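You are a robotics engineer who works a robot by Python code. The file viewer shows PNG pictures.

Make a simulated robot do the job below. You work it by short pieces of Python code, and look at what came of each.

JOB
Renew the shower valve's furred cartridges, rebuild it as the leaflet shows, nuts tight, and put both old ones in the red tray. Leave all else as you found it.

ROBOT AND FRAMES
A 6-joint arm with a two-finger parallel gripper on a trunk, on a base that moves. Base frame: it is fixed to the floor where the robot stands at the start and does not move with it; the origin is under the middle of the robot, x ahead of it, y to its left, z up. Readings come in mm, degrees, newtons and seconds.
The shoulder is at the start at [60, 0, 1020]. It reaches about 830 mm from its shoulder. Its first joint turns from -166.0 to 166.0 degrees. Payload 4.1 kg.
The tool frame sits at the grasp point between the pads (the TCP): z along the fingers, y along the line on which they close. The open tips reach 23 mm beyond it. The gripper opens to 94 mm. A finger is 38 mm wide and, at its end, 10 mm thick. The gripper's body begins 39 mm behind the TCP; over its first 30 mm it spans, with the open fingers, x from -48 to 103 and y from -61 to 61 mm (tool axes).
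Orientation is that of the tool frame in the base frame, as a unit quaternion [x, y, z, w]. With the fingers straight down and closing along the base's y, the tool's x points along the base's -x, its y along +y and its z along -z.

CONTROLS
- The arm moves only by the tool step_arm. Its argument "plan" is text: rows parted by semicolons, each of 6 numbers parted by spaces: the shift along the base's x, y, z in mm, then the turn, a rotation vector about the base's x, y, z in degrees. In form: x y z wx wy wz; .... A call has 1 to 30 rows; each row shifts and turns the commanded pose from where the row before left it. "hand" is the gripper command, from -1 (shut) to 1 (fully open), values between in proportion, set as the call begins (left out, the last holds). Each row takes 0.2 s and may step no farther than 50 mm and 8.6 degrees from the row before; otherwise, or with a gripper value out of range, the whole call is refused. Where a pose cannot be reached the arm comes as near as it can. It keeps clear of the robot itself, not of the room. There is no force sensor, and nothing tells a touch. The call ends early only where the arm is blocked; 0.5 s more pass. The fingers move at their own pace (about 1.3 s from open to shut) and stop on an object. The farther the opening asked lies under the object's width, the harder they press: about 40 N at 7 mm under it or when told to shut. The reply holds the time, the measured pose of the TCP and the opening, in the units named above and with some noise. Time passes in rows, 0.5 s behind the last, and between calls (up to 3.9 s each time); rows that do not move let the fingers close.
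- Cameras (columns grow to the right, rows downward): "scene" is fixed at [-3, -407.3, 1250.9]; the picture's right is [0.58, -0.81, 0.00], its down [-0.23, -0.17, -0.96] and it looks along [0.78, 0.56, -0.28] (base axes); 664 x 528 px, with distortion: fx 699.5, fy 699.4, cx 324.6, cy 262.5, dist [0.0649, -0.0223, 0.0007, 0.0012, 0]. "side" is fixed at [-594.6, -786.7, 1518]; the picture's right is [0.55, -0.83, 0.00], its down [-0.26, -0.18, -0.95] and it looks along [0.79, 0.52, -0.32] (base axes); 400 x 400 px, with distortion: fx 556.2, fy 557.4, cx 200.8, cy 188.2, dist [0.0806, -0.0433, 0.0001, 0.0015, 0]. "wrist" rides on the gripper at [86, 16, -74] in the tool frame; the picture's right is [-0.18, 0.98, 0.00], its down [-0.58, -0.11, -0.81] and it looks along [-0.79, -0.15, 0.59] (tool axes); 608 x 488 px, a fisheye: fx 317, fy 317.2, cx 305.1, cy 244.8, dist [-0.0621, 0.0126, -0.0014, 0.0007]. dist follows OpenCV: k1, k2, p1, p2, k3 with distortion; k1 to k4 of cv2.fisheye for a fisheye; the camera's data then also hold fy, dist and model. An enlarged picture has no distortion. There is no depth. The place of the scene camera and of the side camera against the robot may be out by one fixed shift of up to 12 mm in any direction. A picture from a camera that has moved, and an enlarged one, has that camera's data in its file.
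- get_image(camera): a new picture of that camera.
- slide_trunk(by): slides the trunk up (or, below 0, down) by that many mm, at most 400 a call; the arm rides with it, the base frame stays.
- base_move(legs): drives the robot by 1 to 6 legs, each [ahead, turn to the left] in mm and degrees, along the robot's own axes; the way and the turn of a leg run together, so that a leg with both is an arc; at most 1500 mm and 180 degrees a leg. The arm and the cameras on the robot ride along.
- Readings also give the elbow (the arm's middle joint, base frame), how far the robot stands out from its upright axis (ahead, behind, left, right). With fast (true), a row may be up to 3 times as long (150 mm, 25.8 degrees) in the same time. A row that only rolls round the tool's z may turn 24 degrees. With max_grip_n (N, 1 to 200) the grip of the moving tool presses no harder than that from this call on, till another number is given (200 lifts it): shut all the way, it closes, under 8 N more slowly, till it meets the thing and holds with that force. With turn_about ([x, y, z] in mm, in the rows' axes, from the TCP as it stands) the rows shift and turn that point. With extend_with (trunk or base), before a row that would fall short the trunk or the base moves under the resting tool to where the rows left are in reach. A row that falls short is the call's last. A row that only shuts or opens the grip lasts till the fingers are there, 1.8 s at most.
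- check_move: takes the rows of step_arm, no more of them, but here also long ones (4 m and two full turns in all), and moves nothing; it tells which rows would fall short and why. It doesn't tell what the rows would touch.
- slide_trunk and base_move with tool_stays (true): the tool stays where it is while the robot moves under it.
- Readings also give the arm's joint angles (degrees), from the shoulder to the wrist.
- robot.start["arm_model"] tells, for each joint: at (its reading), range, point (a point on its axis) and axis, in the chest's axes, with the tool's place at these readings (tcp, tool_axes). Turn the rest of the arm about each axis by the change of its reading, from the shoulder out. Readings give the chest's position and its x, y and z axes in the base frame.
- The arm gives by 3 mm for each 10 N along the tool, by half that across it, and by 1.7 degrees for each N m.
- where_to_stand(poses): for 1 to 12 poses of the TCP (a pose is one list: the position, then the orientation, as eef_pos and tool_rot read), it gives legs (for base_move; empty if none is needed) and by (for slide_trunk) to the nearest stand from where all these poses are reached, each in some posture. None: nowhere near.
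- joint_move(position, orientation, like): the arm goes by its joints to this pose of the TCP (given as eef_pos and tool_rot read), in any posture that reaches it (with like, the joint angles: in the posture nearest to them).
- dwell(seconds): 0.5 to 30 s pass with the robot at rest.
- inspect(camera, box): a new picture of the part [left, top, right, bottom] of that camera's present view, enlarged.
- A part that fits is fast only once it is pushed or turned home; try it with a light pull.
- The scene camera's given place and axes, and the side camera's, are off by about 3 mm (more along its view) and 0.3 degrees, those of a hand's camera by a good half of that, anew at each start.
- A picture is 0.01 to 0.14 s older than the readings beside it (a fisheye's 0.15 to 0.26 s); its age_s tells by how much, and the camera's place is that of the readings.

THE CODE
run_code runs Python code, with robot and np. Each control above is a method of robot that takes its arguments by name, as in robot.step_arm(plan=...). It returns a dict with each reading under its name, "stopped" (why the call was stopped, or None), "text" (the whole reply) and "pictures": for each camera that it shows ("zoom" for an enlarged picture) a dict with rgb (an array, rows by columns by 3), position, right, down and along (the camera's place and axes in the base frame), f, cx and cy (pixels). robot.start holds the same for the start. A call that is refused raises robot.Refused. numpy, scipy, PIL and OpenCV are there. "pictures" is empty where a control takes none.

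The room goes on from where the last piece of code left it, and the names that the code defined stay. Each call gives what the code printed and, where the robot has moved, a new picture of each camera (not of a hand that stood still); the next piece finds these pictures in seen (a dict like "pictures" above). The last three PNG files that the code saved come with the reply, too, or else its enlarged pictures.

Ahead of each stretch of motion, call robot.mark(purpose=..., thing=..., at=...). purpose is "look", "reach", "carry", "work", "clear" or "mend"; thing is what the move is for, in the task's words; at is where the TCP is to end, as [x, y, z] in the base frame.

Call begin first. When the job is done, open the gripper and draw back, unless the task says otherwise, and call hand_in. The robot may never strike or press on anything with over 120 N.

Request:
begin()

```text
The code runs in /workdir/runs/start0.
t: 0.0
eef_pos: [377.4, -151.3, 1085.6]
tool_rot: [-0.001, 1.0, 0.001, 0.0]
grip_width: 94.1
joint angles: [25.3, -2.9, 0.0, 111.2, 0.0, 71.7, -25.3]
elbow: [81.2, -11.3, 1335.1]
trunk travel left (down, up): [-450.0, 140.0]
robot x, y, heading: [1.2, -0.4, 0.0]
stands out: [427.0, 255.0, 274.0, 268.0]
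chest position: [-0.5, -0.3, 1019.8]
chest axes: [[1.0, 0.0, 0.0], [0.0, 1.0, 0.0], [0.0, 0.0, 1.0]]
at 0 s; pictures: scene, wrist, side
```

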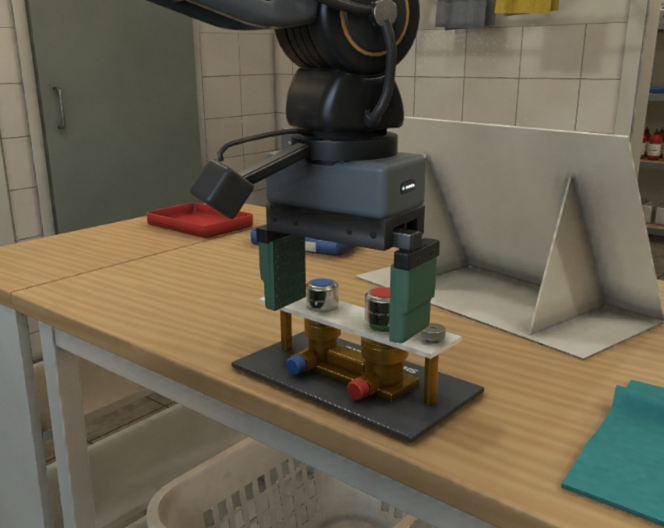

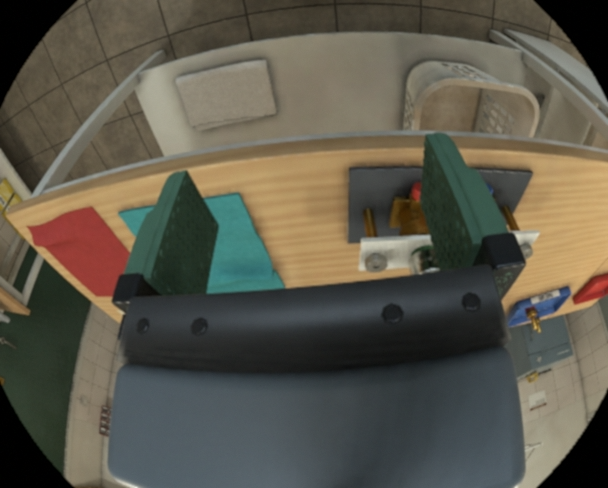

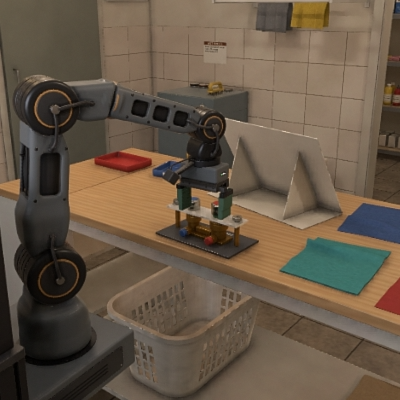

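```python
print(robot.start.keys())
print(robot.start['arm_model'])
for k,v in robot.start['pictures'].items():
    print(k,{a:b for a,b in v.items() if a!='rgb'})
r=robot.inspect(camera='scene',box=[220,240,500,460])
r=robot.inspect(camera='side',box=[80,100,360,300])
r=robot.inspect(camera='scene',box=[130,170,380,290])
print(r['text'])
```

```text
dict_keys(['stopped', 'text', 't', 'eef_pos', 'tool_rot', 'grip_width', 'joint angles', 'elbow', 'trunk travel left (down, up)', 'robot x, y, heading', 'stands out', 'chest position', 'chest axes', 'pictures', 'arm_model'])
{'at': [25.28, -2.92, 0.0, 111.2, 0.0, 71.72, -25.28], 'range': [[-164.0, 164.0], [-84.0, 118.0], [0.0, 0.0], [2.0, 147.0], [-164.0, 164.0], [-115.0, 115.0], [-172.0, 172.0]], 'point': [[60.0, 0.0, -160.8], [60.0, 0.0, 0.1], [55.7, 2.0, 93.6], [78.4, -8.7, 313.7], [181.2, -57.3, 314.3], [377.9, -150.1, 242.4], [377.9, -150.1, 172.4]], 'axis': [[0.0, 0.0, -1.0], [0.427, 0.9042, 0.0], [0.0, 0.0, 0.0], [0.427, 0.9042, 0.0], [0.8586, -0.4055, -0.3137], [0.427, 0.9043, -0.0001], [0.0, -0.0001, -1.0]], 'slides': [False, False, False, False, False, False, False], 'tcp': [377.9, -150.1, 65.4], 'tool_axes': [[-1.0, 0.0, 0.0], [0.0, 1.0, -0.0001], [0.0, -0.0001, -1.0]]}
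scene {'position': array([  -3. , -407.3, 1250.9]), 'right': array([ 0.5841, -0.8117,  0.    ]), 'down': array([-0.2302, -0.1657, -0.9589]), 'along': array([ 0.7783,  0.5601, -0.2837]), 'f': 699.5, 'cx': 324.6, 'cy': 262.5, 'fy': 699.4, 'dist': array([ 0.0649, -0.0223,  0.0007,  0.0012,  0.    ]), 'model': 'radial', 'age_s': 0.09}
wrist {'position': array([ 292.8, -134.6, 1160.4]), 'right': array([ 1.832e-01,  9.831e-01, -6.000e-04]), 'down': array([ 0.5823, -0.108 ,  0.8058]), 'along': array([ 0.792 , -0.148 , -0.5922]), 'f': 317.0, 'cx': 305.1, 'cy': 244.8, 'fy': 317.2, 'dist': array([-0.0621,  0.0126, -0.0014,  0.0007]), 'model': 'fisheye', 'age_s': 0.208}
side {'position': array([-594.6, -786.7, 1518. ]), 'right': array([ 0.5525, -0.8335,  0.    ]), 'down': array([-0.2642, -0.1751, -0.9484]), 'along': array([ 0.7905,  0.524 , -0.317 ]), 'f': 556.2, 'cx': 200.8, 'cy': 188.2, 'fy': 557.4, 'dist': array([ 0.0806, -0.0433,  0.0001,  0.0015,  0.    ]), 'model': 'radial', 'age_s': 0.094}
2.66 times; it has an f, cx and cy of its own
at 0 s; pictures: 002_zoom.png, 003_zoom.png, 004_zoom.png
```

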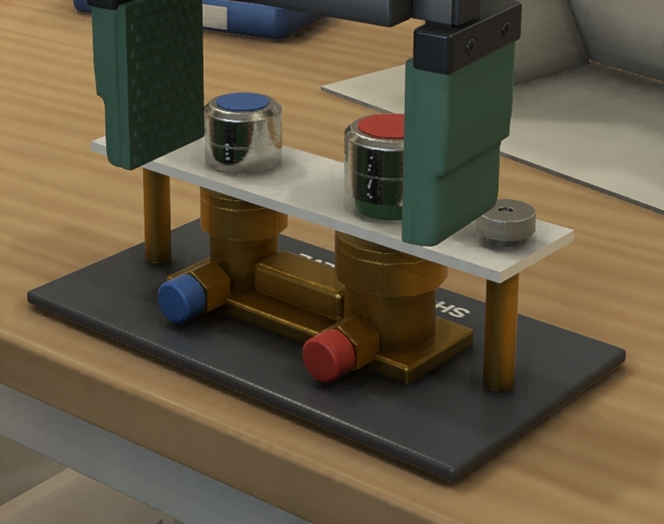

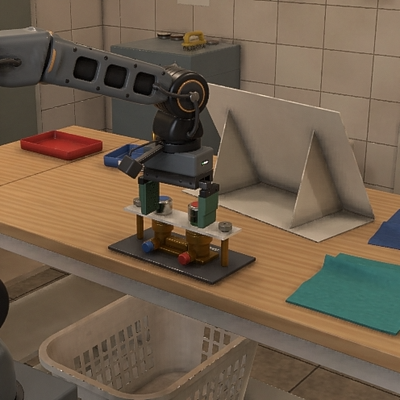

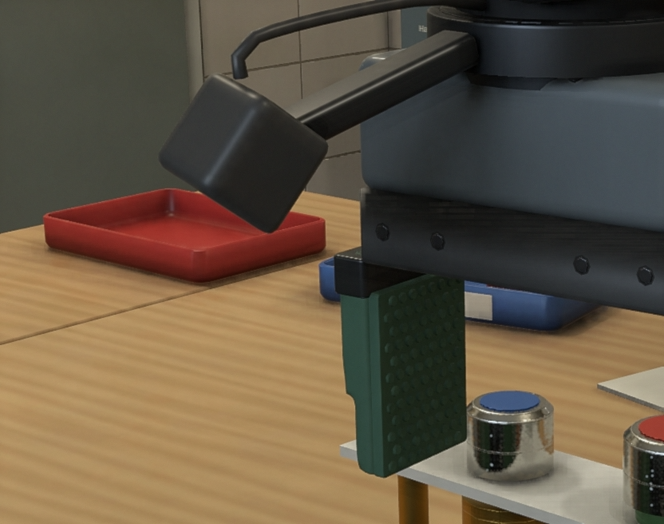

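```python
import cv2
from PIL import Image, ImageDraw
from scipy.spatial.transform import Rotation as R
np.set_printoptions(precision=2,suppress=True)
def ray(p,u,v):
    K=np.array([[p['f'],0,p['cx']],[0,p.get('fy',p['f']),p['cy']],[0,0,1.]])
    pt=np.array([[[u,v]]],float)
    m=p.get('model')
    if m=='fisheye': n=cv2.fisheye.undistortPoints(pt,K,np.array(p['dist'][:4],float)).ravel()
    elif m=='radial': n=cv2.undistortPoints(pt,K,np.array(p['dist'],float)).ravel()
    else: n=np.array([(u-p['cx'])/p['f'],(v-p['cy'])/p.get('fy',p['f'])])
    d=n[0]*np.array(p['right'])+n[1]*np.array(p['down'])+np.array(p['along'])
    return np.array(p['position'],float),d/np.linalg.norm(d)
def proj(p,X):
    X=np.atleast_2d(np.array(X,float))-p['position']
    c=np.stack([X@p['right'],X@p['down'],X@p['along']],1)
    m=p.get('model'); fy=p.get('fy',p['f'])
    if m=='fisheye':
        r=np.hypot(c[:,0],c[:,1]); th=np.arctan2(r,c[:,2]); k=p['dist']
        td=th*(1+k[0]*th**2+k[1]*th**4+k[2]*th**6+k[3]*th**8)
        x=c[:,0]/np.maximum(r,1e-9)*td; y=c[:,1]/np.maximum(r,1e-9)*td
    else:
        x=c[:,0]/c[:,2]; y=c[:,1]/c[:,2]
        if m=='radial':
            k1,k2,p1,p2,k3=p['dist']; r2=x*x+y*y; g=1+k1*r2+k2*r2*r2+k3*r2**3
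            x,y=x*g+2*p1*x*y+p2*(r2+2*x*x), y*g+p1*(r2+2*y*y)+2*p2*x*y
    return np.stack([p['cx']+p['f']*x,p['cy']+fy*y],1)
def onz(p,u,v,z):
    o,d=ray(p,u,v); return o+d*(z-o[2])/d[2]
def tri(*rays):
    A=np.zeros((3,3));b=np.zeros(3)
    for o,d in rays:
        M=np.eye(3)-np.outer(d,d);A+=M;b+=M@o
    X=np.linalg.solve(A,b)
    return X,[round(float(np.linalg.norm(np.cross(X-o,d))),2) for o,d in rays]
def zoom(cam,box):
    return robot.inspect(camera=cam,box=box)['pictures']['zoom']
W0=robot.start['pictures']['wrist'];S0=robot.start['pictures']['scene'];D0=robot.start['pictures']['side']
za=zoom('wrist',[330,140,570,330])
zb=zoom('wrist',[480,240,608,360])
zc=zoom('side',[150,180,270,280])
print({a:b for a,b in za.items() if a!='rgb'})
```

```text
{'position': array([ 292.8, -134.6, 1160.4]), 'right': array([ 0.18,  0.98, -0.  ]), 'down': array([ 0.58, -0.11,  0.81]), 'along': array([ 0.79, -0.15, -0.59]), 'f': 507.2, 'cx': -40.1, 'cy': 330.4, 'age_s': 0.208}
at 0 s; pictures: 005_zoom.png, 006_zoom.png, 007_zoom.png
```

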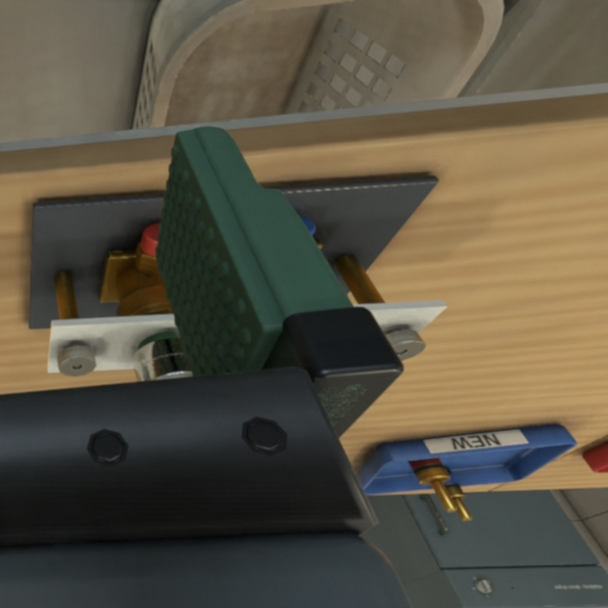

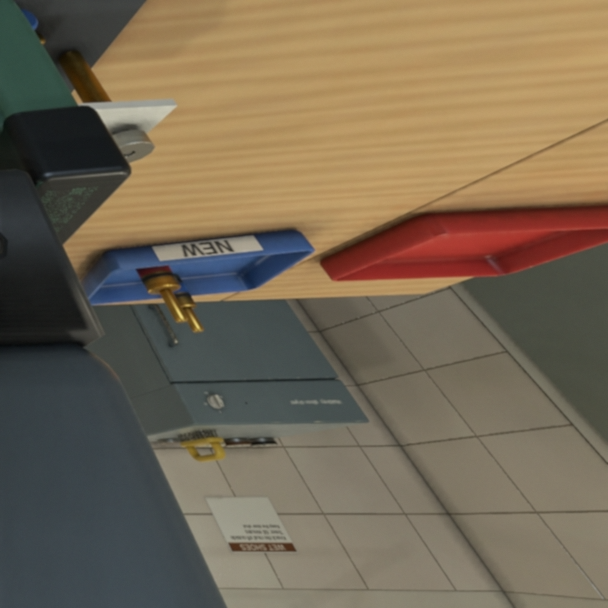

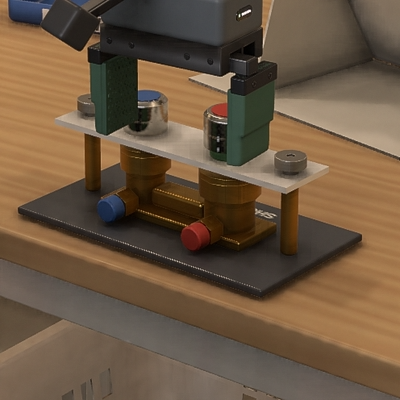

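```python
s1=zoom('scene',[220,240,500,460])
P={}
P['nutR']=tri(ray(s1,506,209),ray(za,77,363),ray(zc,290,156))
P['base_nearR']=tri(ray(s1,450,473),ray(za,35,201),ray(zc,261,290))
P['base_nearL']=tri(ray(s1,27,293),ray(za,437,177),ray(zc,19,209))
P['base_farR']=tri(ray(s1,626,352),ray(za,29,327),ray(zc,362,235))
P['plate_nearR']=tri(ray(s1,502,272),ray(za,51,323),ray(zc,281,187))
P['plate_farR']=tri(ray(s1,574,230),ray(za,48,373),ray(zc,329,167))
P['plate_nearL']=tri(ray(s1,91,142),ray(za,446,305),ray(zc,55,117))
for k,v in P.items(): print(k,v)
s2=zoom('scene',[340,100,664,370])
s3=zoom('side',[200,100,400,260])
```

```text
nutR (array([ 589.99, -112.48,  984.08]), [5.57, 7.1, 2.42])
base_nearR (array([ 516.85, -129.69,  902.  ]), [3.48, 6.22, 3.64])
base_nearL (array([526.28, 105.22, 913.5 ]), [3.09, 0.73, 2.46])
base_farR (array([ 659.29, -142.55,  898.62]), [5.14, 6.46, 2.47])
plate_nearR (array([ 554.67, -127.38,  973.36]), [5.19, 5.88, 0.69])
plate_farR (array([ 621.59, -130.77,  968.95]), [4.82, 5.46, 2.04])
plate_nearL (array([541.58,  76.71, 993.71]), [2.13, 0.98, 1.5])
at 0 s; pictures: 008_zoom.png, 009_zoom.png, 010_zoom.png
```

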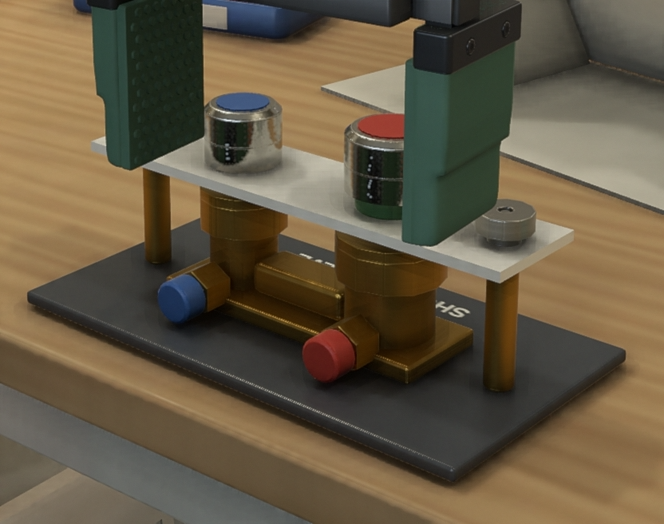

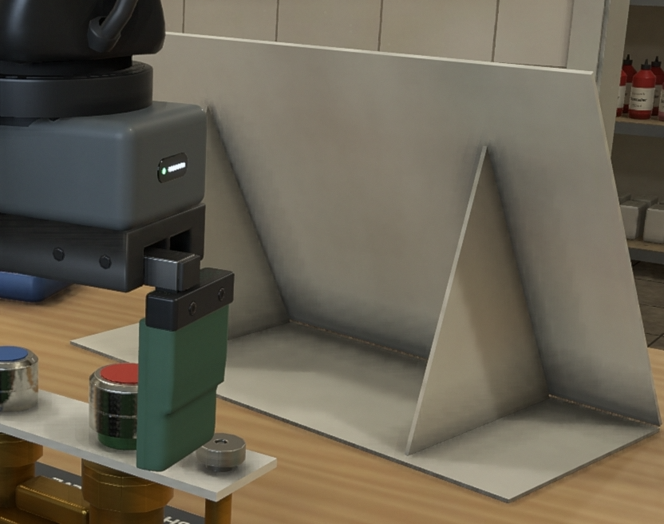

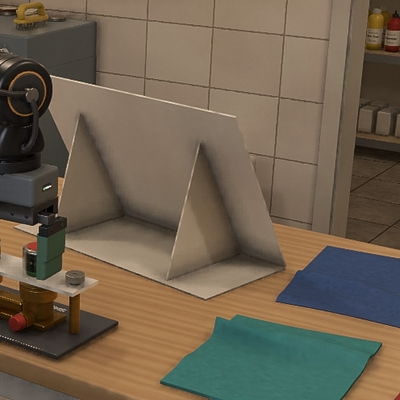

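```python
for zt in (890,900):
    print(zt)
    for n,uv in dict(nearR=(508,500),farR=(660,427),nearL=(70,342)).items(): print(n,onz(s2,*uv,zt))
    for n,uv in dict(nearR=(206,299),farR=(285,267),nearL=(14,226)).items(): print(' side',n,onz(s3,*uv,zt))
print('topR',tri(ray(s2,592,72),ray(s3,235,117)))
def overlay(p,pts,name,col=(255,0,255),scale=1):
    im=Image.fromarray(p['rgb']); 
    if scale!=1: im=im.resize((int(im.width*scale),int(im.height*scale)),Image.BICUBIC)
    d=ImageDraw.Draw(im)
    for u,v in (proj(p,pts)+0.5)*scale-0.5: d.ellipse([u-2,v-2,u+2,v+2],outline=col)
    im.save(name)
T=np.array(robot.start['eef_pos'])
tips=[T+[sx*19,sy*w,-23] for sx in(-1,1) for sy in(-1,1) for w in(47,57)]
overlay(s1,tips,'a.png'); overlay(zc,tips,'b.png',scale=1.5); overlay(W0,tips,'c.png',scale=1.5)
```

```text
890
nearR [ 833.76 -197.39  890.  ]
farR [1029.76 -249.02  890.  ]
nearL [949.29 214.41 890.  ]
 side nearR [ 820.86 -202.67  890.  ]
 side farR [1007.99 -252.39  890.  ]
 side nearL [939.84 204.88 890.  ]
900
nearR [ 810.58 -203.2   900.  ]
farR [1001.15 -253.4   900.  ]
nearL [922.9  197.18 900.  ]
 side nearR [ 798.32 -211.97  900.  ]
 side farR [ 982.48 -260.9   900.  ]
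 side nearL [915.41 189.09 900.  ]
topR (array([ 842.48, -217.33, 1159.56]), [3.26, 3.26])
at 0 s; pictures: a.png, b.png, c.png
```

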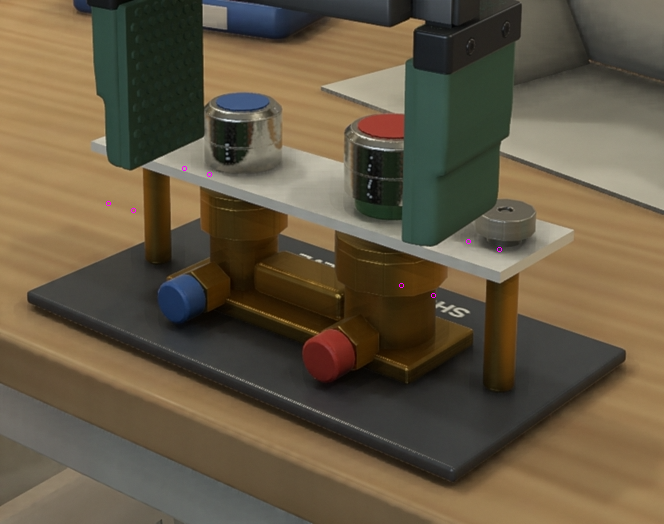

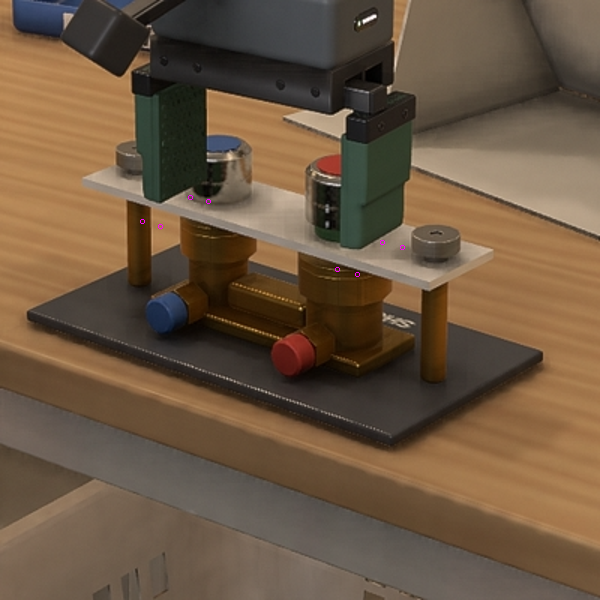

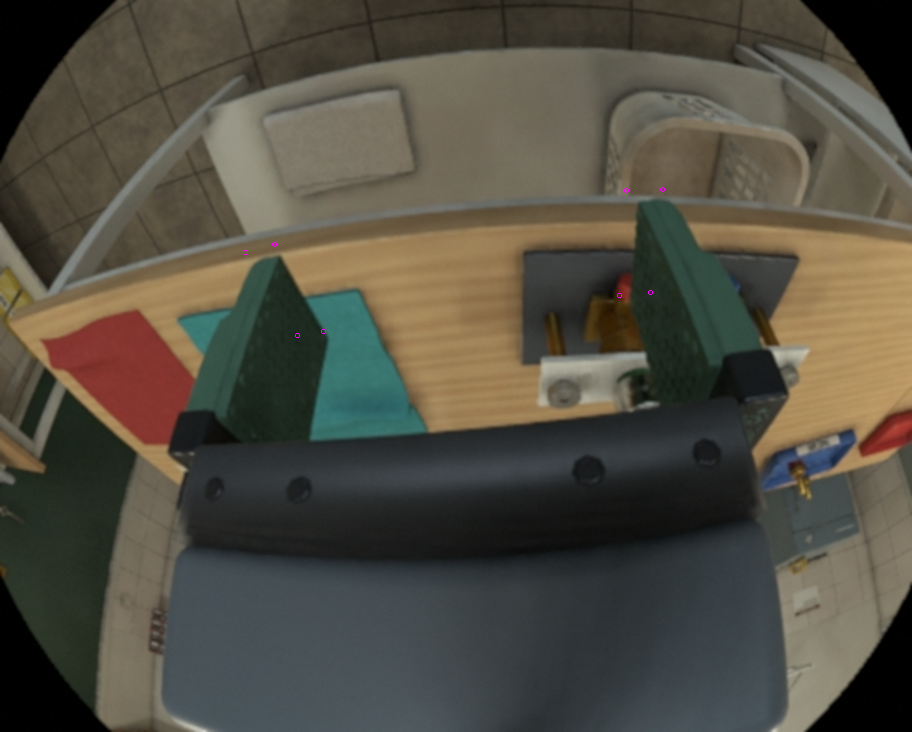

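```python
for uv in [(50,198),(160,170),(300,148),(450,141),(600,158)]: print('edge',onz(W0,*uv,900))
for uv in [(160,68),(300,35),(490,42)]: print('shelf',onz(W0,*uv,300),onz(W0,*uv,200))
for uv in [(133,333),(90,313),(30,375)]: print('plat',onz(D0,*uv,830),onz(D0,*uv,800))
f1=zoom('scene',[240,210,350,320]); f2=zoom('scene',[360,240,470,350]); d1=zoom('side',[0,250,150,400])
```

```text
edge [ 453.25 -557.18  900.  ]
edge [ 468.87 -336.4   900.  ]
edge [ 478.47 -174.6   900.  ]
edge [487.51 -15.79 900.  ]
edge [511.41 255.64 900.  ]
shelf [ 492.7 -611.3  300. ] [ 515.93 -666.71  200.  ]
shelf [ 513.18 -190.07  300.  ] [ 538.8  -196.52  200.  ]
shelf [549.28 372.66 300.  ] [579.09 431.62 200.  ]
plat [207.7  -76.69 830.  ] [242.69 -45.73 800.  ]
plat [216.21  60.45 830.  ] [251.57  97.39 800.  ]
plat [-10.19  -2.32 830.  ] [ 15.3   31.88 800.  ]
at 0 s; pictures: 011_zoom.png, 012_zoom.png, 013_zoom.png
```

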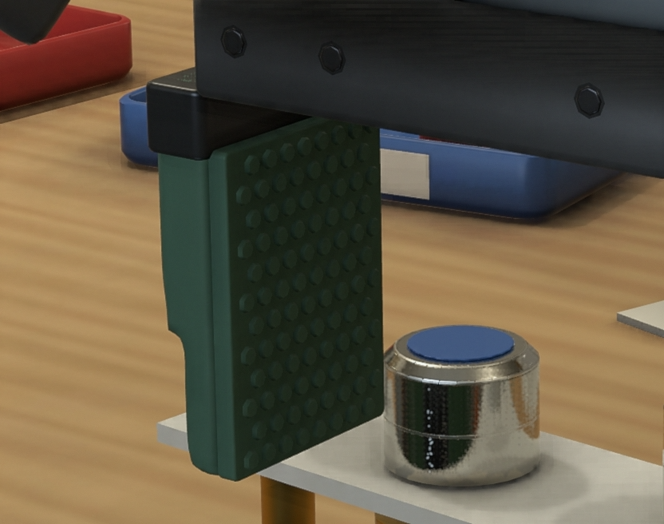

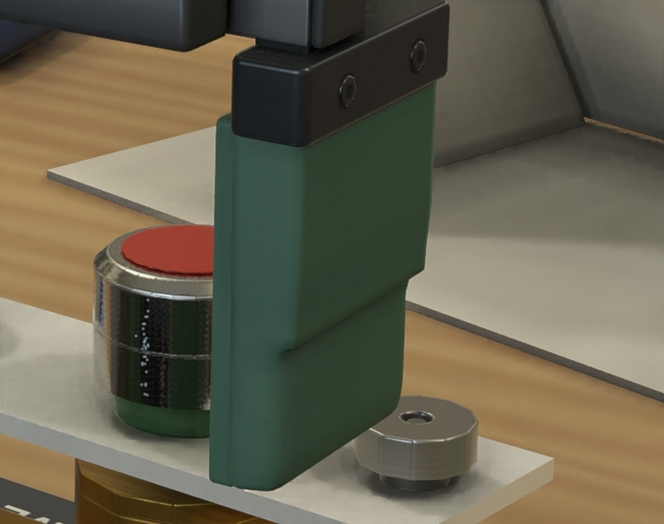

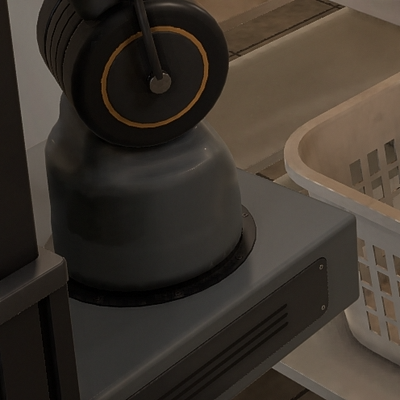

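```python
from scipy.optimize import least_squares
def adj(p,dp,dr):
    q=dict(p); Rm=R.from_rotvec(np.radians(dr)).as_matrix()
    q['position']=np.array(p['position'])+dp
    for k in('right','down','along'): q[k]=Rm@np.array(p[k])
    return q
obs={'nutR':[('s',s1,506,209),('w',za,77,363),('d',zc,290,156)],
'bnR':[('s',s1,450,473),('w',za,35,201),('d',zc,261,290)],
'bnL':[('s',s1,27,293),('w',za,437,177),('d',zc,19,209)],
'bfR':[('s',s1,626,352),('w',za,29,327),('d',zc,362,235)],
'pnR':[('s',s1,502,272),('w',za,51,323),('d',zc,281,187)],
'pfR':[('s',s1,574,230),('w',za,48,373),('d',zc,329,167)],
'pnL':[('s',s1,91,142),('w',za,446,305),('d',zc,55,117)],
'snR':[('s',s2,508,499),('d',s3,206,298)],
'sfR':[('s',s2,660,427),('d',s3,285,267)],
'snL':[('s',s2,70,342),('d',s3,14,226)],
'stR':[('s',s2,592,72),('d',s3,235,117)],
'ribR':[('s',s2,486,146),('d',s3,201,142)],
'ribL':[('s',s2,208,103),('d',s3,80,113)],
'fLn':[('s',f1,236,480),('d',zc,107,135),('w',za,176,134)],
'fLf':[('s',f1,384,415),('d',zc,137,120)],
'fRn':[('s',f2,210,482),('d',zc,228,164)],
}
known={'fLn':T+[-18,47,-22],'fLf':T+[18,47,-22],'fRn':T+[-18,-47,-22]}
names=list(obs)
X0=np.array([tri(*[ray(p,u,v) for c,p,u,v in obs[n]])[0] for n in names])
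def res(x):
    sh=x[:3]; c={'s':(sh+x[3:6],x[6:9]),'d':(sh+x[9:12],x[12:15]),'w':(x[15:18],x[18:21])}
    X=x[21:].reshape(-1,3); r=list(sh/8)+list(x[3:6]/2.5)+list(x[6:9]/.25)+list(x[9:12]/2.5)+list(x[12:15]/.25)+list(x[15:18]/1.5)+list(x[18:21]/.2)
    for n,Xi in zip(names,X):
        for k,p,u,v in obs[n]: r+=list((proj(adj(p,*c[k]),Xi)[0]-[u,v])/1.5)
        if n in known: r+=list((Xi-known[n])/1.)
    I=names.index
    for a,b in [('bnR','bnL'),('bnR','bfR'),('pnR','pfR'),('pnR','pnL'),('snR','sfR'),('snR','snL'),('ribR','ribL')]: r.append((X[I(a),2]-X[I(b),2])/.5)
    r.append((X[I('bnR'),2]-X[I('snR'),2]-5)/2)
    return np.array(r)
sol=least_squares(res,np.r_[np.zeros(21),X0.ravel()])
x=sol.x;print(x[:21].reshape(-1,3),sol.cost)
Xs=dict(zip(names,x[21:].reshape(-1,3)))
for n in names: print(n,Xs[n])
CS=(x[:3]+x[3:6],x[6:9]);CD=(x[:3]+x[9:12],x[12:15])
```

```text
[[ 1.83 -0.74 -8.78]
 [-0.04 -0.07 -0.19]
 [ 0.03  0.41  0.  ]
 [ 0.22 -0.01 -0.67]
 [-0.06 -0.02  0.12]
 [-1.69 -1.65 -0.5 ]
 [-0.13 -0.17 -0.13]] 19.876076341813633
nutR [ 592.75 -112.87  975.25]
bnR [ 520.44 -129.48  890.63]
bnL [546.72 123.52 890.66]
bfR [ 659.32 -143.87  890.58]
pnR [ 561.12 -127.25  961.92]
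pfR [ 620.29 -132.41  961.8 ]
pnL [585.88 112.82 961.89]
snR [ 812.36 -203.34  885.17]
sfR [ 997.02 -254.49  885.17]
snL [922.44 196.47 885.17]
stR [ 850.74 -214.31 1146.21]
ribR [ 901.86 -142.52 1088.64]
ribL [ 972.34   99.97 1088.71]
fLn [ 359.86 -103.39 1063.71]
fLf [ 395.47 -104.23 1063.78]
fRn [ 359.59 -198.54 1063.67]
at 0 s; pictures: none, as the robot has not moved
```

```python
def zs(box): return adj(zoom('scene',box),*CS)
def zd(box): return adj(zoom('side',box),*CD)
S0c=adj(S0,*CS);D0c=adj(D0,*CD)
for uv in [(15,293),(250,402),(500,516)]: print('edge s',onz(S0c,*uv,884))
for uv in [(130,231),(250,275),(398,325)]: print('edge d',onz(D0c,*uv,884))
for uv in [(50,198),(160,170),(300,148),(450,141),(600,158)]: print('edge',onz(W0,*uv,884))
t1=zs([135,170,265,270]); t2=zd([85,135,205,200]); t3=zd([0,180,220,400])
```

```text
edge s [555.17 583.09 884.  ]
edge s [497.38  50.7  884.  ]
edge s [ 471.68 -238.21  884.  ]
edge d [525.96 201.16 884.  ]
edge d [ 479.65 -216.62  884.  ]
edge d [ 458.26 -568.14  884.  ]
edge [ 463.11 -583.14  884.  ]
edge [ 479.68 -348.8   884.  ]
edge [ 489.88 -177.06  884.  ]
edge [499.47  -8.49 884.  ]
edge [524.84 279.62 884.  ]
at 0 s; pictures: 014_zoom.png, 015_zoom.png, 016_zoom.png
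```

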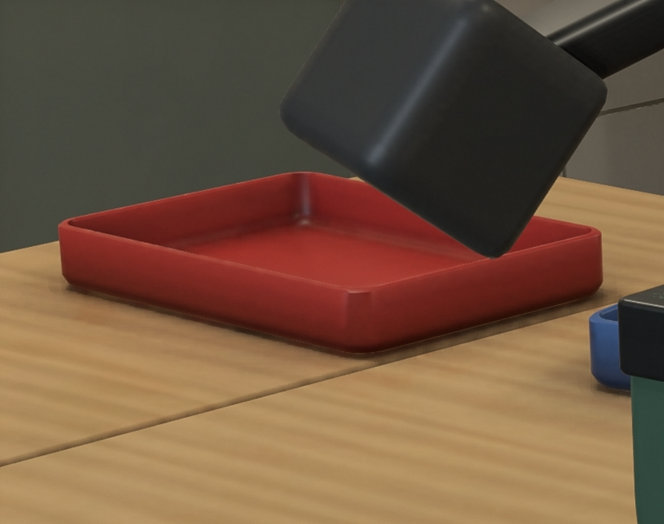

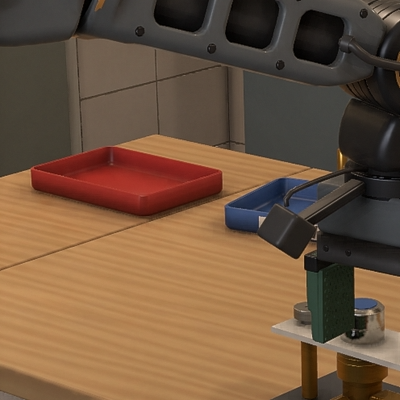

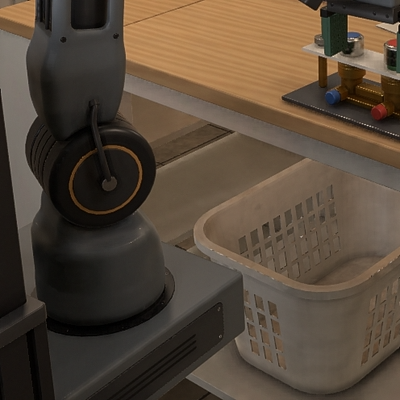

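```python
for uv in [(62,285),(358,353),(602,293)]: print('red',onz(t1,*uv,884))
print('blue nearL',onz(t1,598,387,884))
f1c=adj(f1,*CS); print('blue nearL',onz(f1c,125,163,884),'nearR',onz(f1c,540,221,884))
# basket rim
for uv in [(420,68),(480,66),(530,92),(420,85),(490,85)]:
    print('basket',[onz(W0,*uv,z) for z in (300,500,600)])
for uv in [(197,240),(320,294)]:
    print('basket d',[onz(t3,*uv,z) for z in (500,600)])
for uv in [(240,360),(325,393)]:
    print('basket bottom d',[onz(t3,*uv,z) for z in (250,300,350)])
print('plat',[onz(t3,243,277,z) for z in (840,850,860)])
```

```text
red [971.81 766.59 884.  ]
red [962.45 582.66 884.  ]
red [1091.15  569.19  884.  ]
blue nearL [978.13 471.76 884.  ]
blue nearL [978.45 473.55 884.  ] nearR [1005.78  286.85  884.  ]
basket [array([651.59, 137.83, 300.  ]), array([568.19,  74.5 , 500.  ]), array([526.49,  42.84, 600.  ])]
basket [array([637.82, 342.03, 300.  ]), array([557.62, 231.23, 500.  ]), array([517.52, 175.84, 600.  ])]
basket [array([718.62, 566.01, 300.  ]), array([619.64, 403.16, 500.  ]), array([570.14, 321.73, 600.  ])]
basket [array([711.04, 137.55, 300.  ]), array([613.82,  74.29, 500.  ]), array([565.21,  42.66, 600.  ])]
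basket [array([705.52, 387.83, 300.  ]), array([609.59, 266.39, 500.  ]), array([561.62, 205.67, 600.  ])]
basket d [array([634.88, 407.94, 500.  ]), array([513.18, 289.41, 600.  ])]
basket d [array([620.77, 111.58, 500.  ]), array([500.47,  22.44, 600.  ])]
basket bottom d [array([655.82, 332.59, 250.  ]), array([606.23, 288.1 , 300.  ]), array([556.63, 243.6 , 350.  ])]
basket bottom d [array([669.63, 139.69, 250.  ]), array([619.49, 102.85, 300.  ]), array([569.34,  66.02, 350.  ])]
plat [array([189.6 , -96.18, 840.  ]), array([ 177.9 , -106.52,  850.  ]), array([ 166.2 , -116.86,  860.  ])]
at 0 s; pictures: none, as the robot has not moved
```

```python
CW=(x[15:18],x[18:21])
zbc=adj(zb,*CW)
print('red nearR',tri(ray(zbc,322,262),ray(t1,358,353),ray(t2,143,216)))
print('blue nearL',tri(ray(zbc,295,230),ray(t1,598,387),ray(t2,227,228)))
for uv in [(322,262),(420,213),(295,230),(105,252),(90,300),(300,299),(450,292)]: print(uv,onz(zbc,*uv,884))
w1=zoom('wrist',[495,275,585,345])
t4=zd([140,135,200,195])
t5=zd([0,0,200,200])
```

```text
red nearR (array([ 606.96,  210.39, 1032.77]), [50.48, 15.7, 45.8])
blue nearL (array([1011.51,  500.74,  873.04]), [1.73, 1.27, 0.66])
(322, 262) [1104.1   584.78  884.  ]
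(420, 213) [964.24 582.07 884.  ]
(295, 230) [988.5 479.7 884. ]
(105, 252) [1018.13  293.04  884.  ]
(90, 300) [1212.67  354.9   884.  ]
(300, 299) [1264.3   664.66  884.  ]
(450, 292) [1268.09  856.66  884.  ]
at 0 s; pictures: 017_zoom.png, 018_zoom.png, 019_zoom.png
```

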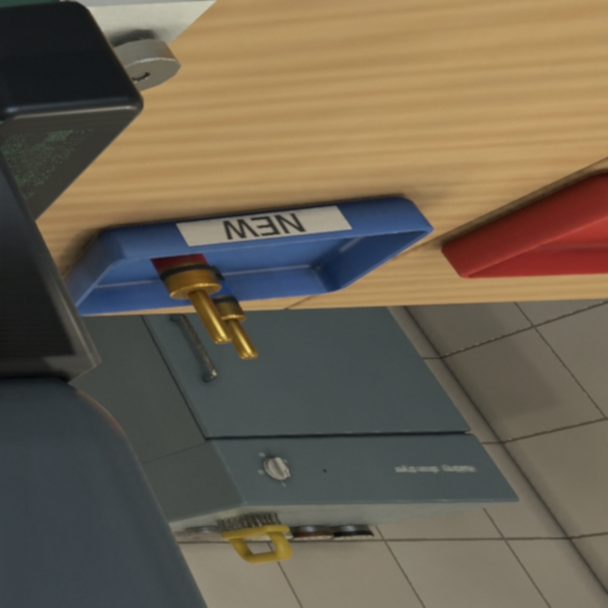

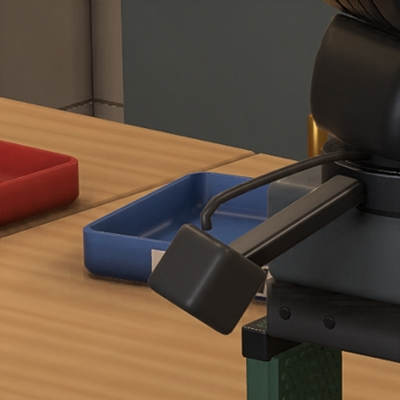

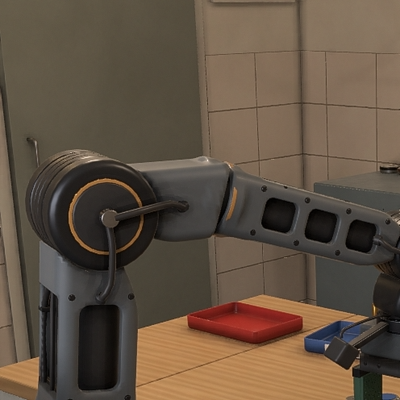

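```python
w1c=adj(w1,*CW)
print(tri(ray(w1c,249,356),ray(t4,318,115)),tri(ray(w1c,222,340),ray(t4,318,115)))
for z in (950,960,970): print(z,onz(w1c,222,340,z),onz(w1c,249,356,z))
for uv in [(433,232),(117,256),(78,313),(340,291)]: print('rim',onz(w1c,*uv,909))
for uv in [(83,226),(200,173)]: print('rim side',onz(t4,*uv,909))
for uv in [(0,98),(255,152)]: print('far edge',onz(t4,*uv,884))
print('corner',onz(t5,262,294,884), onz(t5,0,368,884))
for uv in [(345,190),(398,208),(20,182),(0,185)]: print(onz(D0c,*uv,884))
print('table right corner',onz(W0,5,212,884),onz(W0,100,310,884))
print(robot.where_to_stand(poses=[[1040,345,940,0,1,0,0]])['text'])
print(robot.where_to_stand(poses=[[1030,660,940,0,1,0,0]])['text'])
```

```text
(array([1094.07,  395.3 ,  964.03]), [0.25, 0.25]) (array([1160.12,  433.57,  938.29]), [8.31, 8.31])
950 [1097.74  385.59  950.  ] [1151.92  433.89  950.  ]
960 [1059.31  360.73  960.  ] [1110.91  406.73  960.  ]
970 [1020.88  335.87  970.  ] [1069.9   379.56  970.  ]
rim [994.84 488.12 909.  ]
rim [1003.85  286.47  909.  ]
rim [1143.85  316.17  909.  ]
rim [1121.53  506.06  909.  ]
rim side [988.  484.2 909. ]
rim side [1114.29  495.45  909.  ]
far edge [1259.53  770.6   884.  ]
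far edge [1244.37  549.37  884.  ]
corner [1267.73  826.39  884.  ] [597.06 867.42 884.  ]
[1224.83 -181.88  884.  ]
[1145.2  -382.27  884.  ]
[654.42 831.07 884.  ]
[592.19 861.23 884.  ]
table right corner [ 447.42 -765.02  884.  ] [ 859.4  -821.14  884.  ]
legs: None
by: None
legs: [[0.0, 49.1], [1488.7, 0.0], [0.0, -49.1]]
by: 0.0
at 0 s; pictures: scene, wrist, side
```

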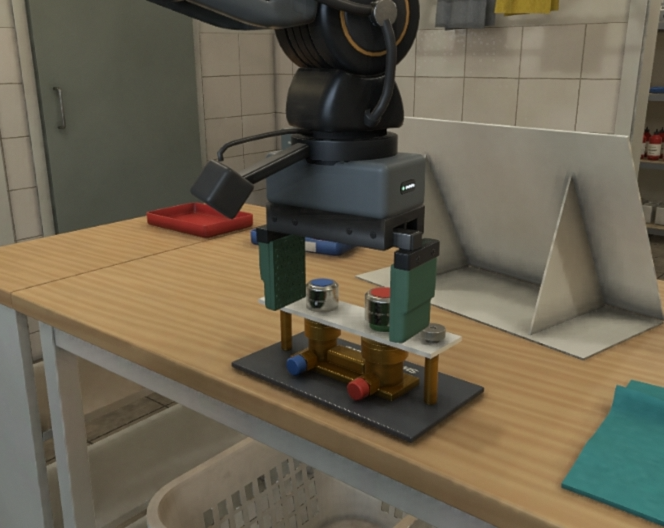

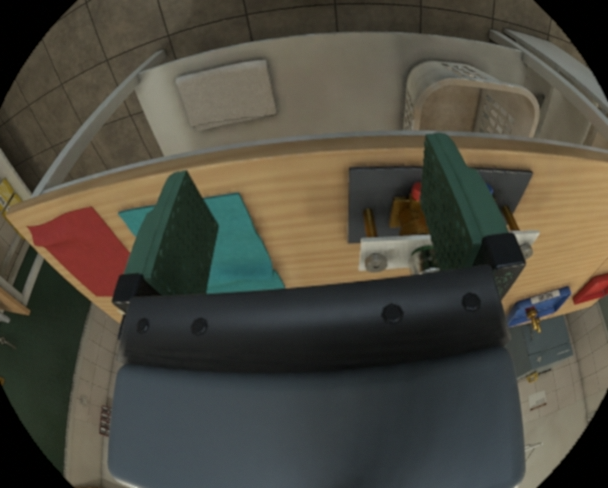

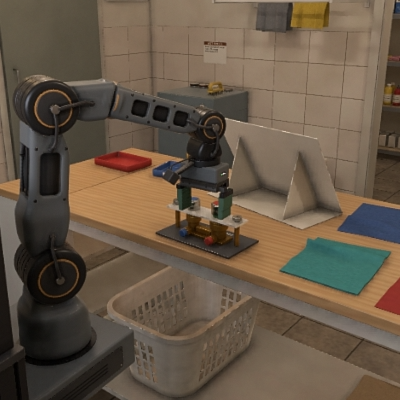

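```python
AM=robot.start['arm_model']
JA=np.array(AM['at']);JP=np.array(AM['point']);JX=np.array(AM['axis']);JR=np.array(AM['range'])
TA=np.array(AM['tool_axes']).T
def fk(q,full=False):
    Rm=np.eye(3);t=np.zeros(3);pts=[]
    for i in range(7):
        pts.append(Rm@JP[i]+t)
        if i==2: continue
        Ri=R.from_rotvec(JX[i]/np.linalg.norm(JX[i])*np.radians(q[i]-JA[i])).as_matrix()
        t=Rm@(JP[i]-Ri@JP[i])+t; Rm=Rm@Ri
    p=Rm@np.array(AM['tcp'])+t
    return (p,Rm@TA,pts) if full else (p,Rm@TA)
def ori(yaw=0,lean=0,az=0):
    # yaw about base z from the start orientation; then fingers lean by 'lean' toward azimuth az
    a=np.radians(az)
    return R.from_rotvec(np.radians(lean)*np.array([np.sin(a),-np.cos(a),0]))*R.from_euler('z',yaw,degrees=True)*R.from_quat([0,1,0,0])
def pose(p,r): return [float(v) for v in p]+[float(v) for v in r.as_quat()]
def stand_of(legs,x=0,y=0,h=0):
    for a,t in legs:
        if abs(t)<1e-6: x+=a*np.cos(np.radians(h));y+=a*np.sin(np.radians(h))
        else:
            c=a*np.sinc(np.radians(t)/2/np.pi); x+=c*np.cos(np.radians(h+t/2));y+=c*np.sin(np.radians(h+t/2));h+=t
    return np.round([x,y,h],1)
for xx in (750,800,850,880,900,920,950):
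    r=robot.where_to_stand(poses=[pose([xx,0,1000],ori())]); print(xx,r['legs'],r['by'],stand_of(r['legs']) if r['legs'] else None)
for l in (20,30,40,50,60,70,80):
  for p in ([1044,351,950],[1094,395,950]):
    r=robot.where_to_stand(poses=[pose(p,ori(180,l,0))]); print(l,p,r['legs'],r['by'],stand_of(r['legs']) if r['legs'] else None)
```

```text
750 [[225.0, 0.0]] 0.0 [225.   0.   0.]
800 [[225.0, 0.0]] 100.0 [225.   0.   0.]
850 [[225.0, 0.0]] 100.0 [225.   0.   0.]
880 [[225.0, 0.0]] 100.0 [225.   0.   0.]
900 [[225.0, 0.0]] 100.0 [225.   0.   0.]
920 None None None
950 None None None
20 [1044, 351, 950] None None None
20 [1094, 395, 950] None None None
30 [1044, 351, 950] None None None
30 [1094, 395, 950] None None None
40 [1044, 351, 950] None None None
40 [1094, 395, 950] None None None
50 [1044, 351, 950] None None None
50 [1094, 395, 950] None None None
60 [1044, 351, 950] [[0.0, 53.1], [375.0, 0.0], [0.0, -53.1]] 0.0 [225.2 299.9   0. ]
60 [1094, 395, 950] None None None
70 [1044, 351, 950] [[0.0, 53.1], [375.0, 0.0], [0.0, -53.1]] 0.0 [225.2 299.9   0. ]
70 [1094, 395, 950] None None None
80 [1044, 351, 950] [[0.0, 53.1], [375.0, 0.0], [0.0, -53.1]] 0.0 [225.2 299.9   0. ]
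80 [1094, 395, 950] None None None
at 0 s; pictures: scene, wrist, side
```

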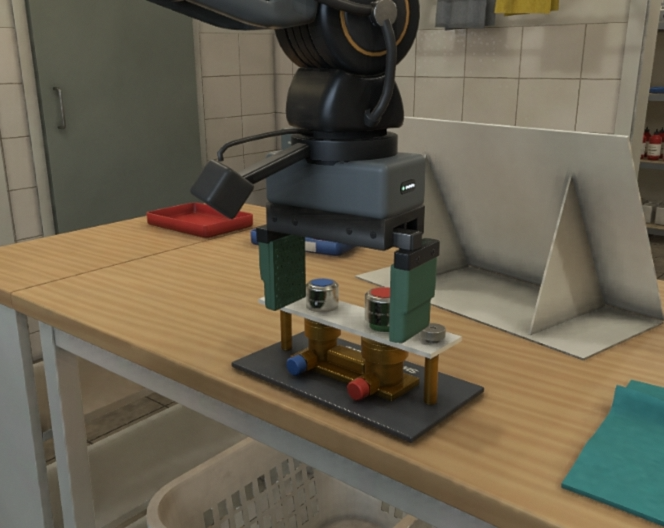

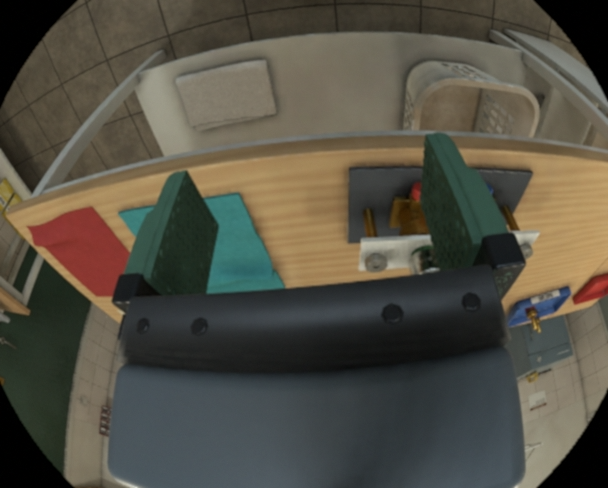

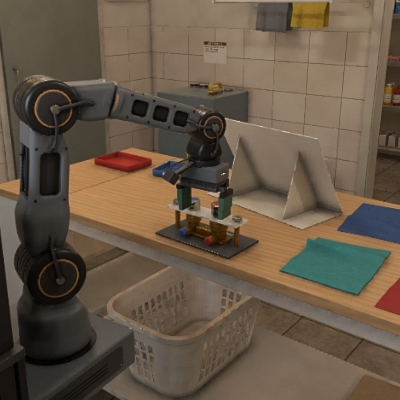

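```python
from scipy.optimize import minimize
from scipy import ndimage as ndi
Rt0=R.from_quat(robot.start['tool_rot']).as_matrix()
camT=np.array([86,16,-74.]); camA={k:Rt0.T@W0[k] for k in('right','down','along')}
def wcam(p,Rm):
    q=dict(W0); q['position']=p+Rm@camT
    for k in camA:q[k]=Rm@camA[k]
    return q
m=Image.new('L',(608,488),0);d=ImageDraw.Draw(m);d.ellipse([305-335,245-335,305+335,245+335],fill=255)
d.polygon([(170,172),(188,170),(220,225),(208,292),(420,275),(423,133),(447,133),(512,232),(527,262),(508,300),(527,488),(105,488),(112,280),(135,225)],fill=0)
mk=np.pad(np.array(m)>0,200); SD=ndi.distance_transform_edt(mk)-ndi.distance_transform_edt(~mk)
def vis(uv): return ndi.map_coordinates(SD,[uv[:,1]+200,uv[:,0]+200],order=1,mode='nearest')
TR=Xs['stR'];BR=Xs['sfR'];Wv=Xs['snL']-Xs['snR'];Dv=BR-TR
nL=np.cross(Dv,Wv);nL/=np.linalg.norm(nL);print(nL,np.linalg.norm(Wv),np.linalg.norm(Dv))
G=np.array([TR+a*Wv+b*Dv for a in np.linspace(.02,.98,7) for b in np.linspace(.02,.98,5)])
def world(q,st,tz):
    p,Rm,pts=fk(q,True);Rb=R.from_euler('z',st[2],degrees=True).as_matrix();o=np.array([st[0],st[1],1020+tz])
    return Rb@p+o,Rb@Rm,[Rb@a+o for a in pts]
def evalq(q,st,tz):
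    p,Rm,pts=world(q,st,tz);c=wcam(p,Rm);v=c['position']-G;ds=np.linalg.norm(v,axis=1)
    return (v@nL)/ds**2*1900,vis(proj(c,G)),p,Rm,c,(v@nL)/ds
for st in [(225,0,0),(250,250,-6),(270,420,-6)]:
    best=None
    for q0 in ([20,50,0,15,0,90,150],[20,50,0,15,0,90,-165],[30,50,0,15,40,90,-165],[30,50,0,15,-40,90,150],[20,50,0,15,40,90,100]):
        def c(z):
            qq,vs,p,Rm,cam,_=evalq(z,st,130)
            return -np.mean(np.log(np.maximum(qq,.01)))-np.log(max(qq.min(),.01))+np.sum(np.minimum(vs-8,0)**2)*.002+max(0,1240-p[2])**2*.001
        bd=[(a+3,b-3) if b>a else (0,0) for a,b in JR]; bd[3]=(12,140)
        s=minimize(c,q0,bounds=bd,method='L-BFGS-B')
        if best is None or s.fun<best.fun:best=s
    qq,vs,p,Rm,cam,sg=evalq(best.x,st,130)
    print(st,best.x,'px/mm',qq.min().round(2),qq.mean().round(2),'vis',vs.min().round(),'tcp',p,'cam',cam['position'],'graz',np.degrees(np.arcsin([sg.min(),sg.max()])),'z',Rm[:,2],'x',Rm[:,0])
```

```text
[ 0.83 -0.23  0.5 ] 414.69111982565795 301.9090882770357
(225, 0, 0) [ 13.17  60.67   0.    12.77   8.59  86.08 150.72] px/mm 1.3 3.21 vis 7.0 tcp [ 937.4  -125.56 1238.21] cam [ 990.45 -121.62 1339.69] graz [21.25 58.29] z [ 0.37  0.07 -0.93] x [0.88 0.28 0.37]
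(250, 250, -6) [ 15.03  60.84   0.    14.   -16.46  82.91 165.  ] px/mm 1.26 3.01 vis 7.0 tcp [ 918.2   -43.58 1236.71] cam [ 979.59  -34.62 1333.04] graz [19.04 51.1 ] z [ 0.24 -0.39 -0.89] x [ 0.95 -0.06  0.29]
(270, 420, -6) [ 17.56  64.68   0.    12.75 -34.94  71.25 163.92] px/mm 0.92 2.68 vis 7.0 tcp [ 936.67   44.36 1237.62] cam [ 999.3    85.87 1324.12] graz [15.33 48.34] z [ 0.23 -0.69 -0.69] x [0.96 0.02 0.29]
at 0 s; pictures: none, as the robot has not moved
```

```python
last=dict(robot.start)
def cur(): return np.array(last['eef_pos'],float),R.from_quat(last['tool_rot'])
CMD=[np.array(robot.start['eef_pos'],float),R.from_quat(robot.start['tool_rot'])]
def upd(r):
    global last
    last=r; return r
def rows_to(p0,r0,p1,r1=None,rv=None,step=40,ang=8,n=None):
    dp=np.array(p1,float)-p0
    if rv is None: rv=np.degrees((r1*r0.inv()).as_rotvec()) if r1 is not None else np.zeros(3)
    rv=np.array(rv,float)
    if n is None: n=int(max(1,np.ceil(np.linalg.norm(dp)/step),np.ceil(np.linalg.norm(rv)/ang)))
    return [np.r_[dp/n,rv/n] for i in range(n)]
def txt(rows): return '; '.join(' '.join('%.3f'%v for v in r) for r in rows)
def show(r):
    print('t',r['t'],'pos',r['eef_pos'],'rot',r['tool_rot'],'w',r['grip_width'],'J',r['joint angles'],'stop',r['stopped'])
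robot.mark(purpose='look',thing='leaflet',at=[420,-130,1250])
r=upd(robot.slide_trunk(by=130));show(r)
p0,r0=cur()
rows=rows_to(p0,r0,[420,-130,1250],rv=[0,0,-172],ang=8.5)
print(robot.check_move(plan=txt(rows))['text'])
r=upd(robot.step_arm(plan=txt(rows)));print(r['text'])
```

```text
t 2.1 pos [377.6, -149.3, 1214.9] rot [-0.001, 1.0, 0.001, 0.0] w 94.1 J [25.3, -3.0, 0.0, 111.3, 0.0, 71.7, -25.3] stop None
every row is in reach
t: 6.8
eef_pos: [419.1, -130.6, 1251.1]
tool_rot: [0.998, 0.069, -0.001, -0.001]
grip_width: 94.1
joint angles: [20.1, 1.8, 0.0, 99.8, 0.2, 78.6, 152.0]
elbow: [101.0, -15.5, 1461.4]
joints allow a turn about the tool's z of: [20.0, -320.0]
trunk travel left (down, up): [-580.0, 10.0]
robot x, y, heading: [1.2, -0.4, 0.0]
stands out: [536.0, 255.0, 274.0, 268.0]
chest position: [-0.3, 1.4, 1150.8]
chest axes: [[1.0, 0.0, 0.0], [0.0, 1.0, 0.0], [0.0, 0.0, 1.0]]
at 7 s; pictures: scene, wrist, side
```

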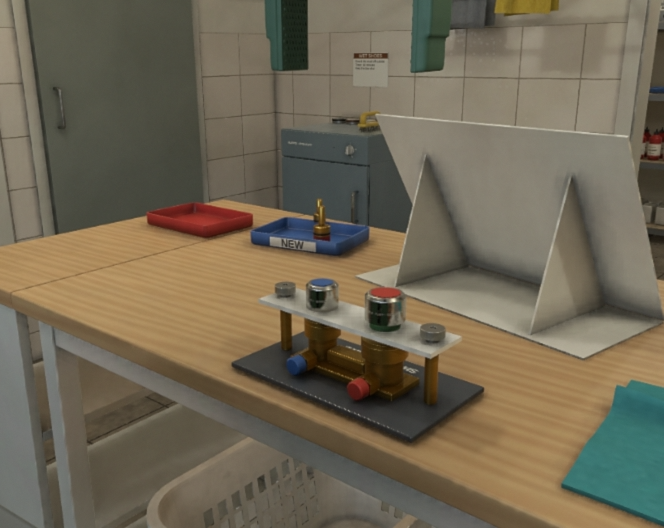

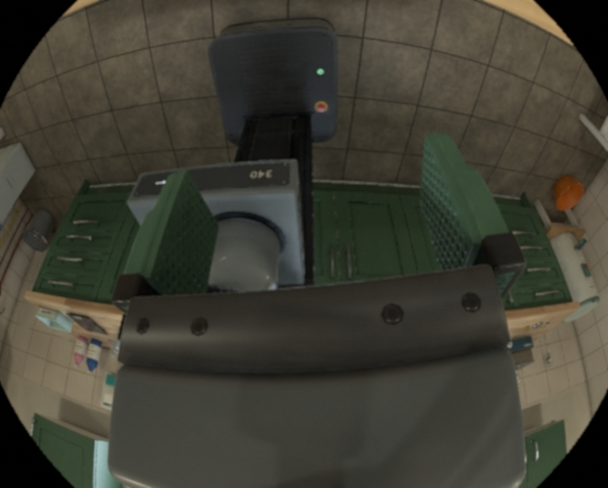

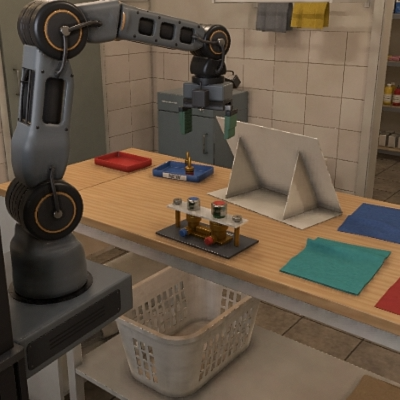

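```python
W1=seen['wrist']
for z in (150,250,300):
    print(z,[onz(W1,*uv,z)[:2] for uv in [(209,42),(275,28),(337,33),(337,137),(226,140)]])
print('floor',[onz(W1,*uv,0)[:2] for uv in [(80,185),(400,187),(530,197),(130,183)]])
print('plat',[onz(W1,*uv,989)[:2] for uv in [(128,200),(299,182)]])
v1=zs([245,260,475,400]); b1=zs([265,175,375,262]); l1=zd([40,290,200,400])
```

```text
150 [array([212.54, 247.97]), array([233.88,  -7.53]), array([ 202.72, -231.65]), array([-293.76, -234.14]), array([-276.62,  267.59])]
250 [array([237.7 , 215.45]), array([257.22, -18.34]), array([ 228.71, -223.42]), array([-225.58, -225.69]), array([-209.9 ,  233.41])]
300 [array([250.28, 199.19]), array([268.89, -23.74]), array([ 241.7, -219.3]), array([-191.5 , -221.47]), array([-176.54,  216.32])]
floor [array([-542.48, 1475.34]), array([-748.88, -630.7 ]), array([ -789.8 , -1677.14]), array([-597.95, 1030.32])]
plat [array([189.39, 185.53]), array([ 200.47, -110.12])]
at 7 s; pictures: 049_zoom.png, 050_zoom.png, 051_zoom.png
```

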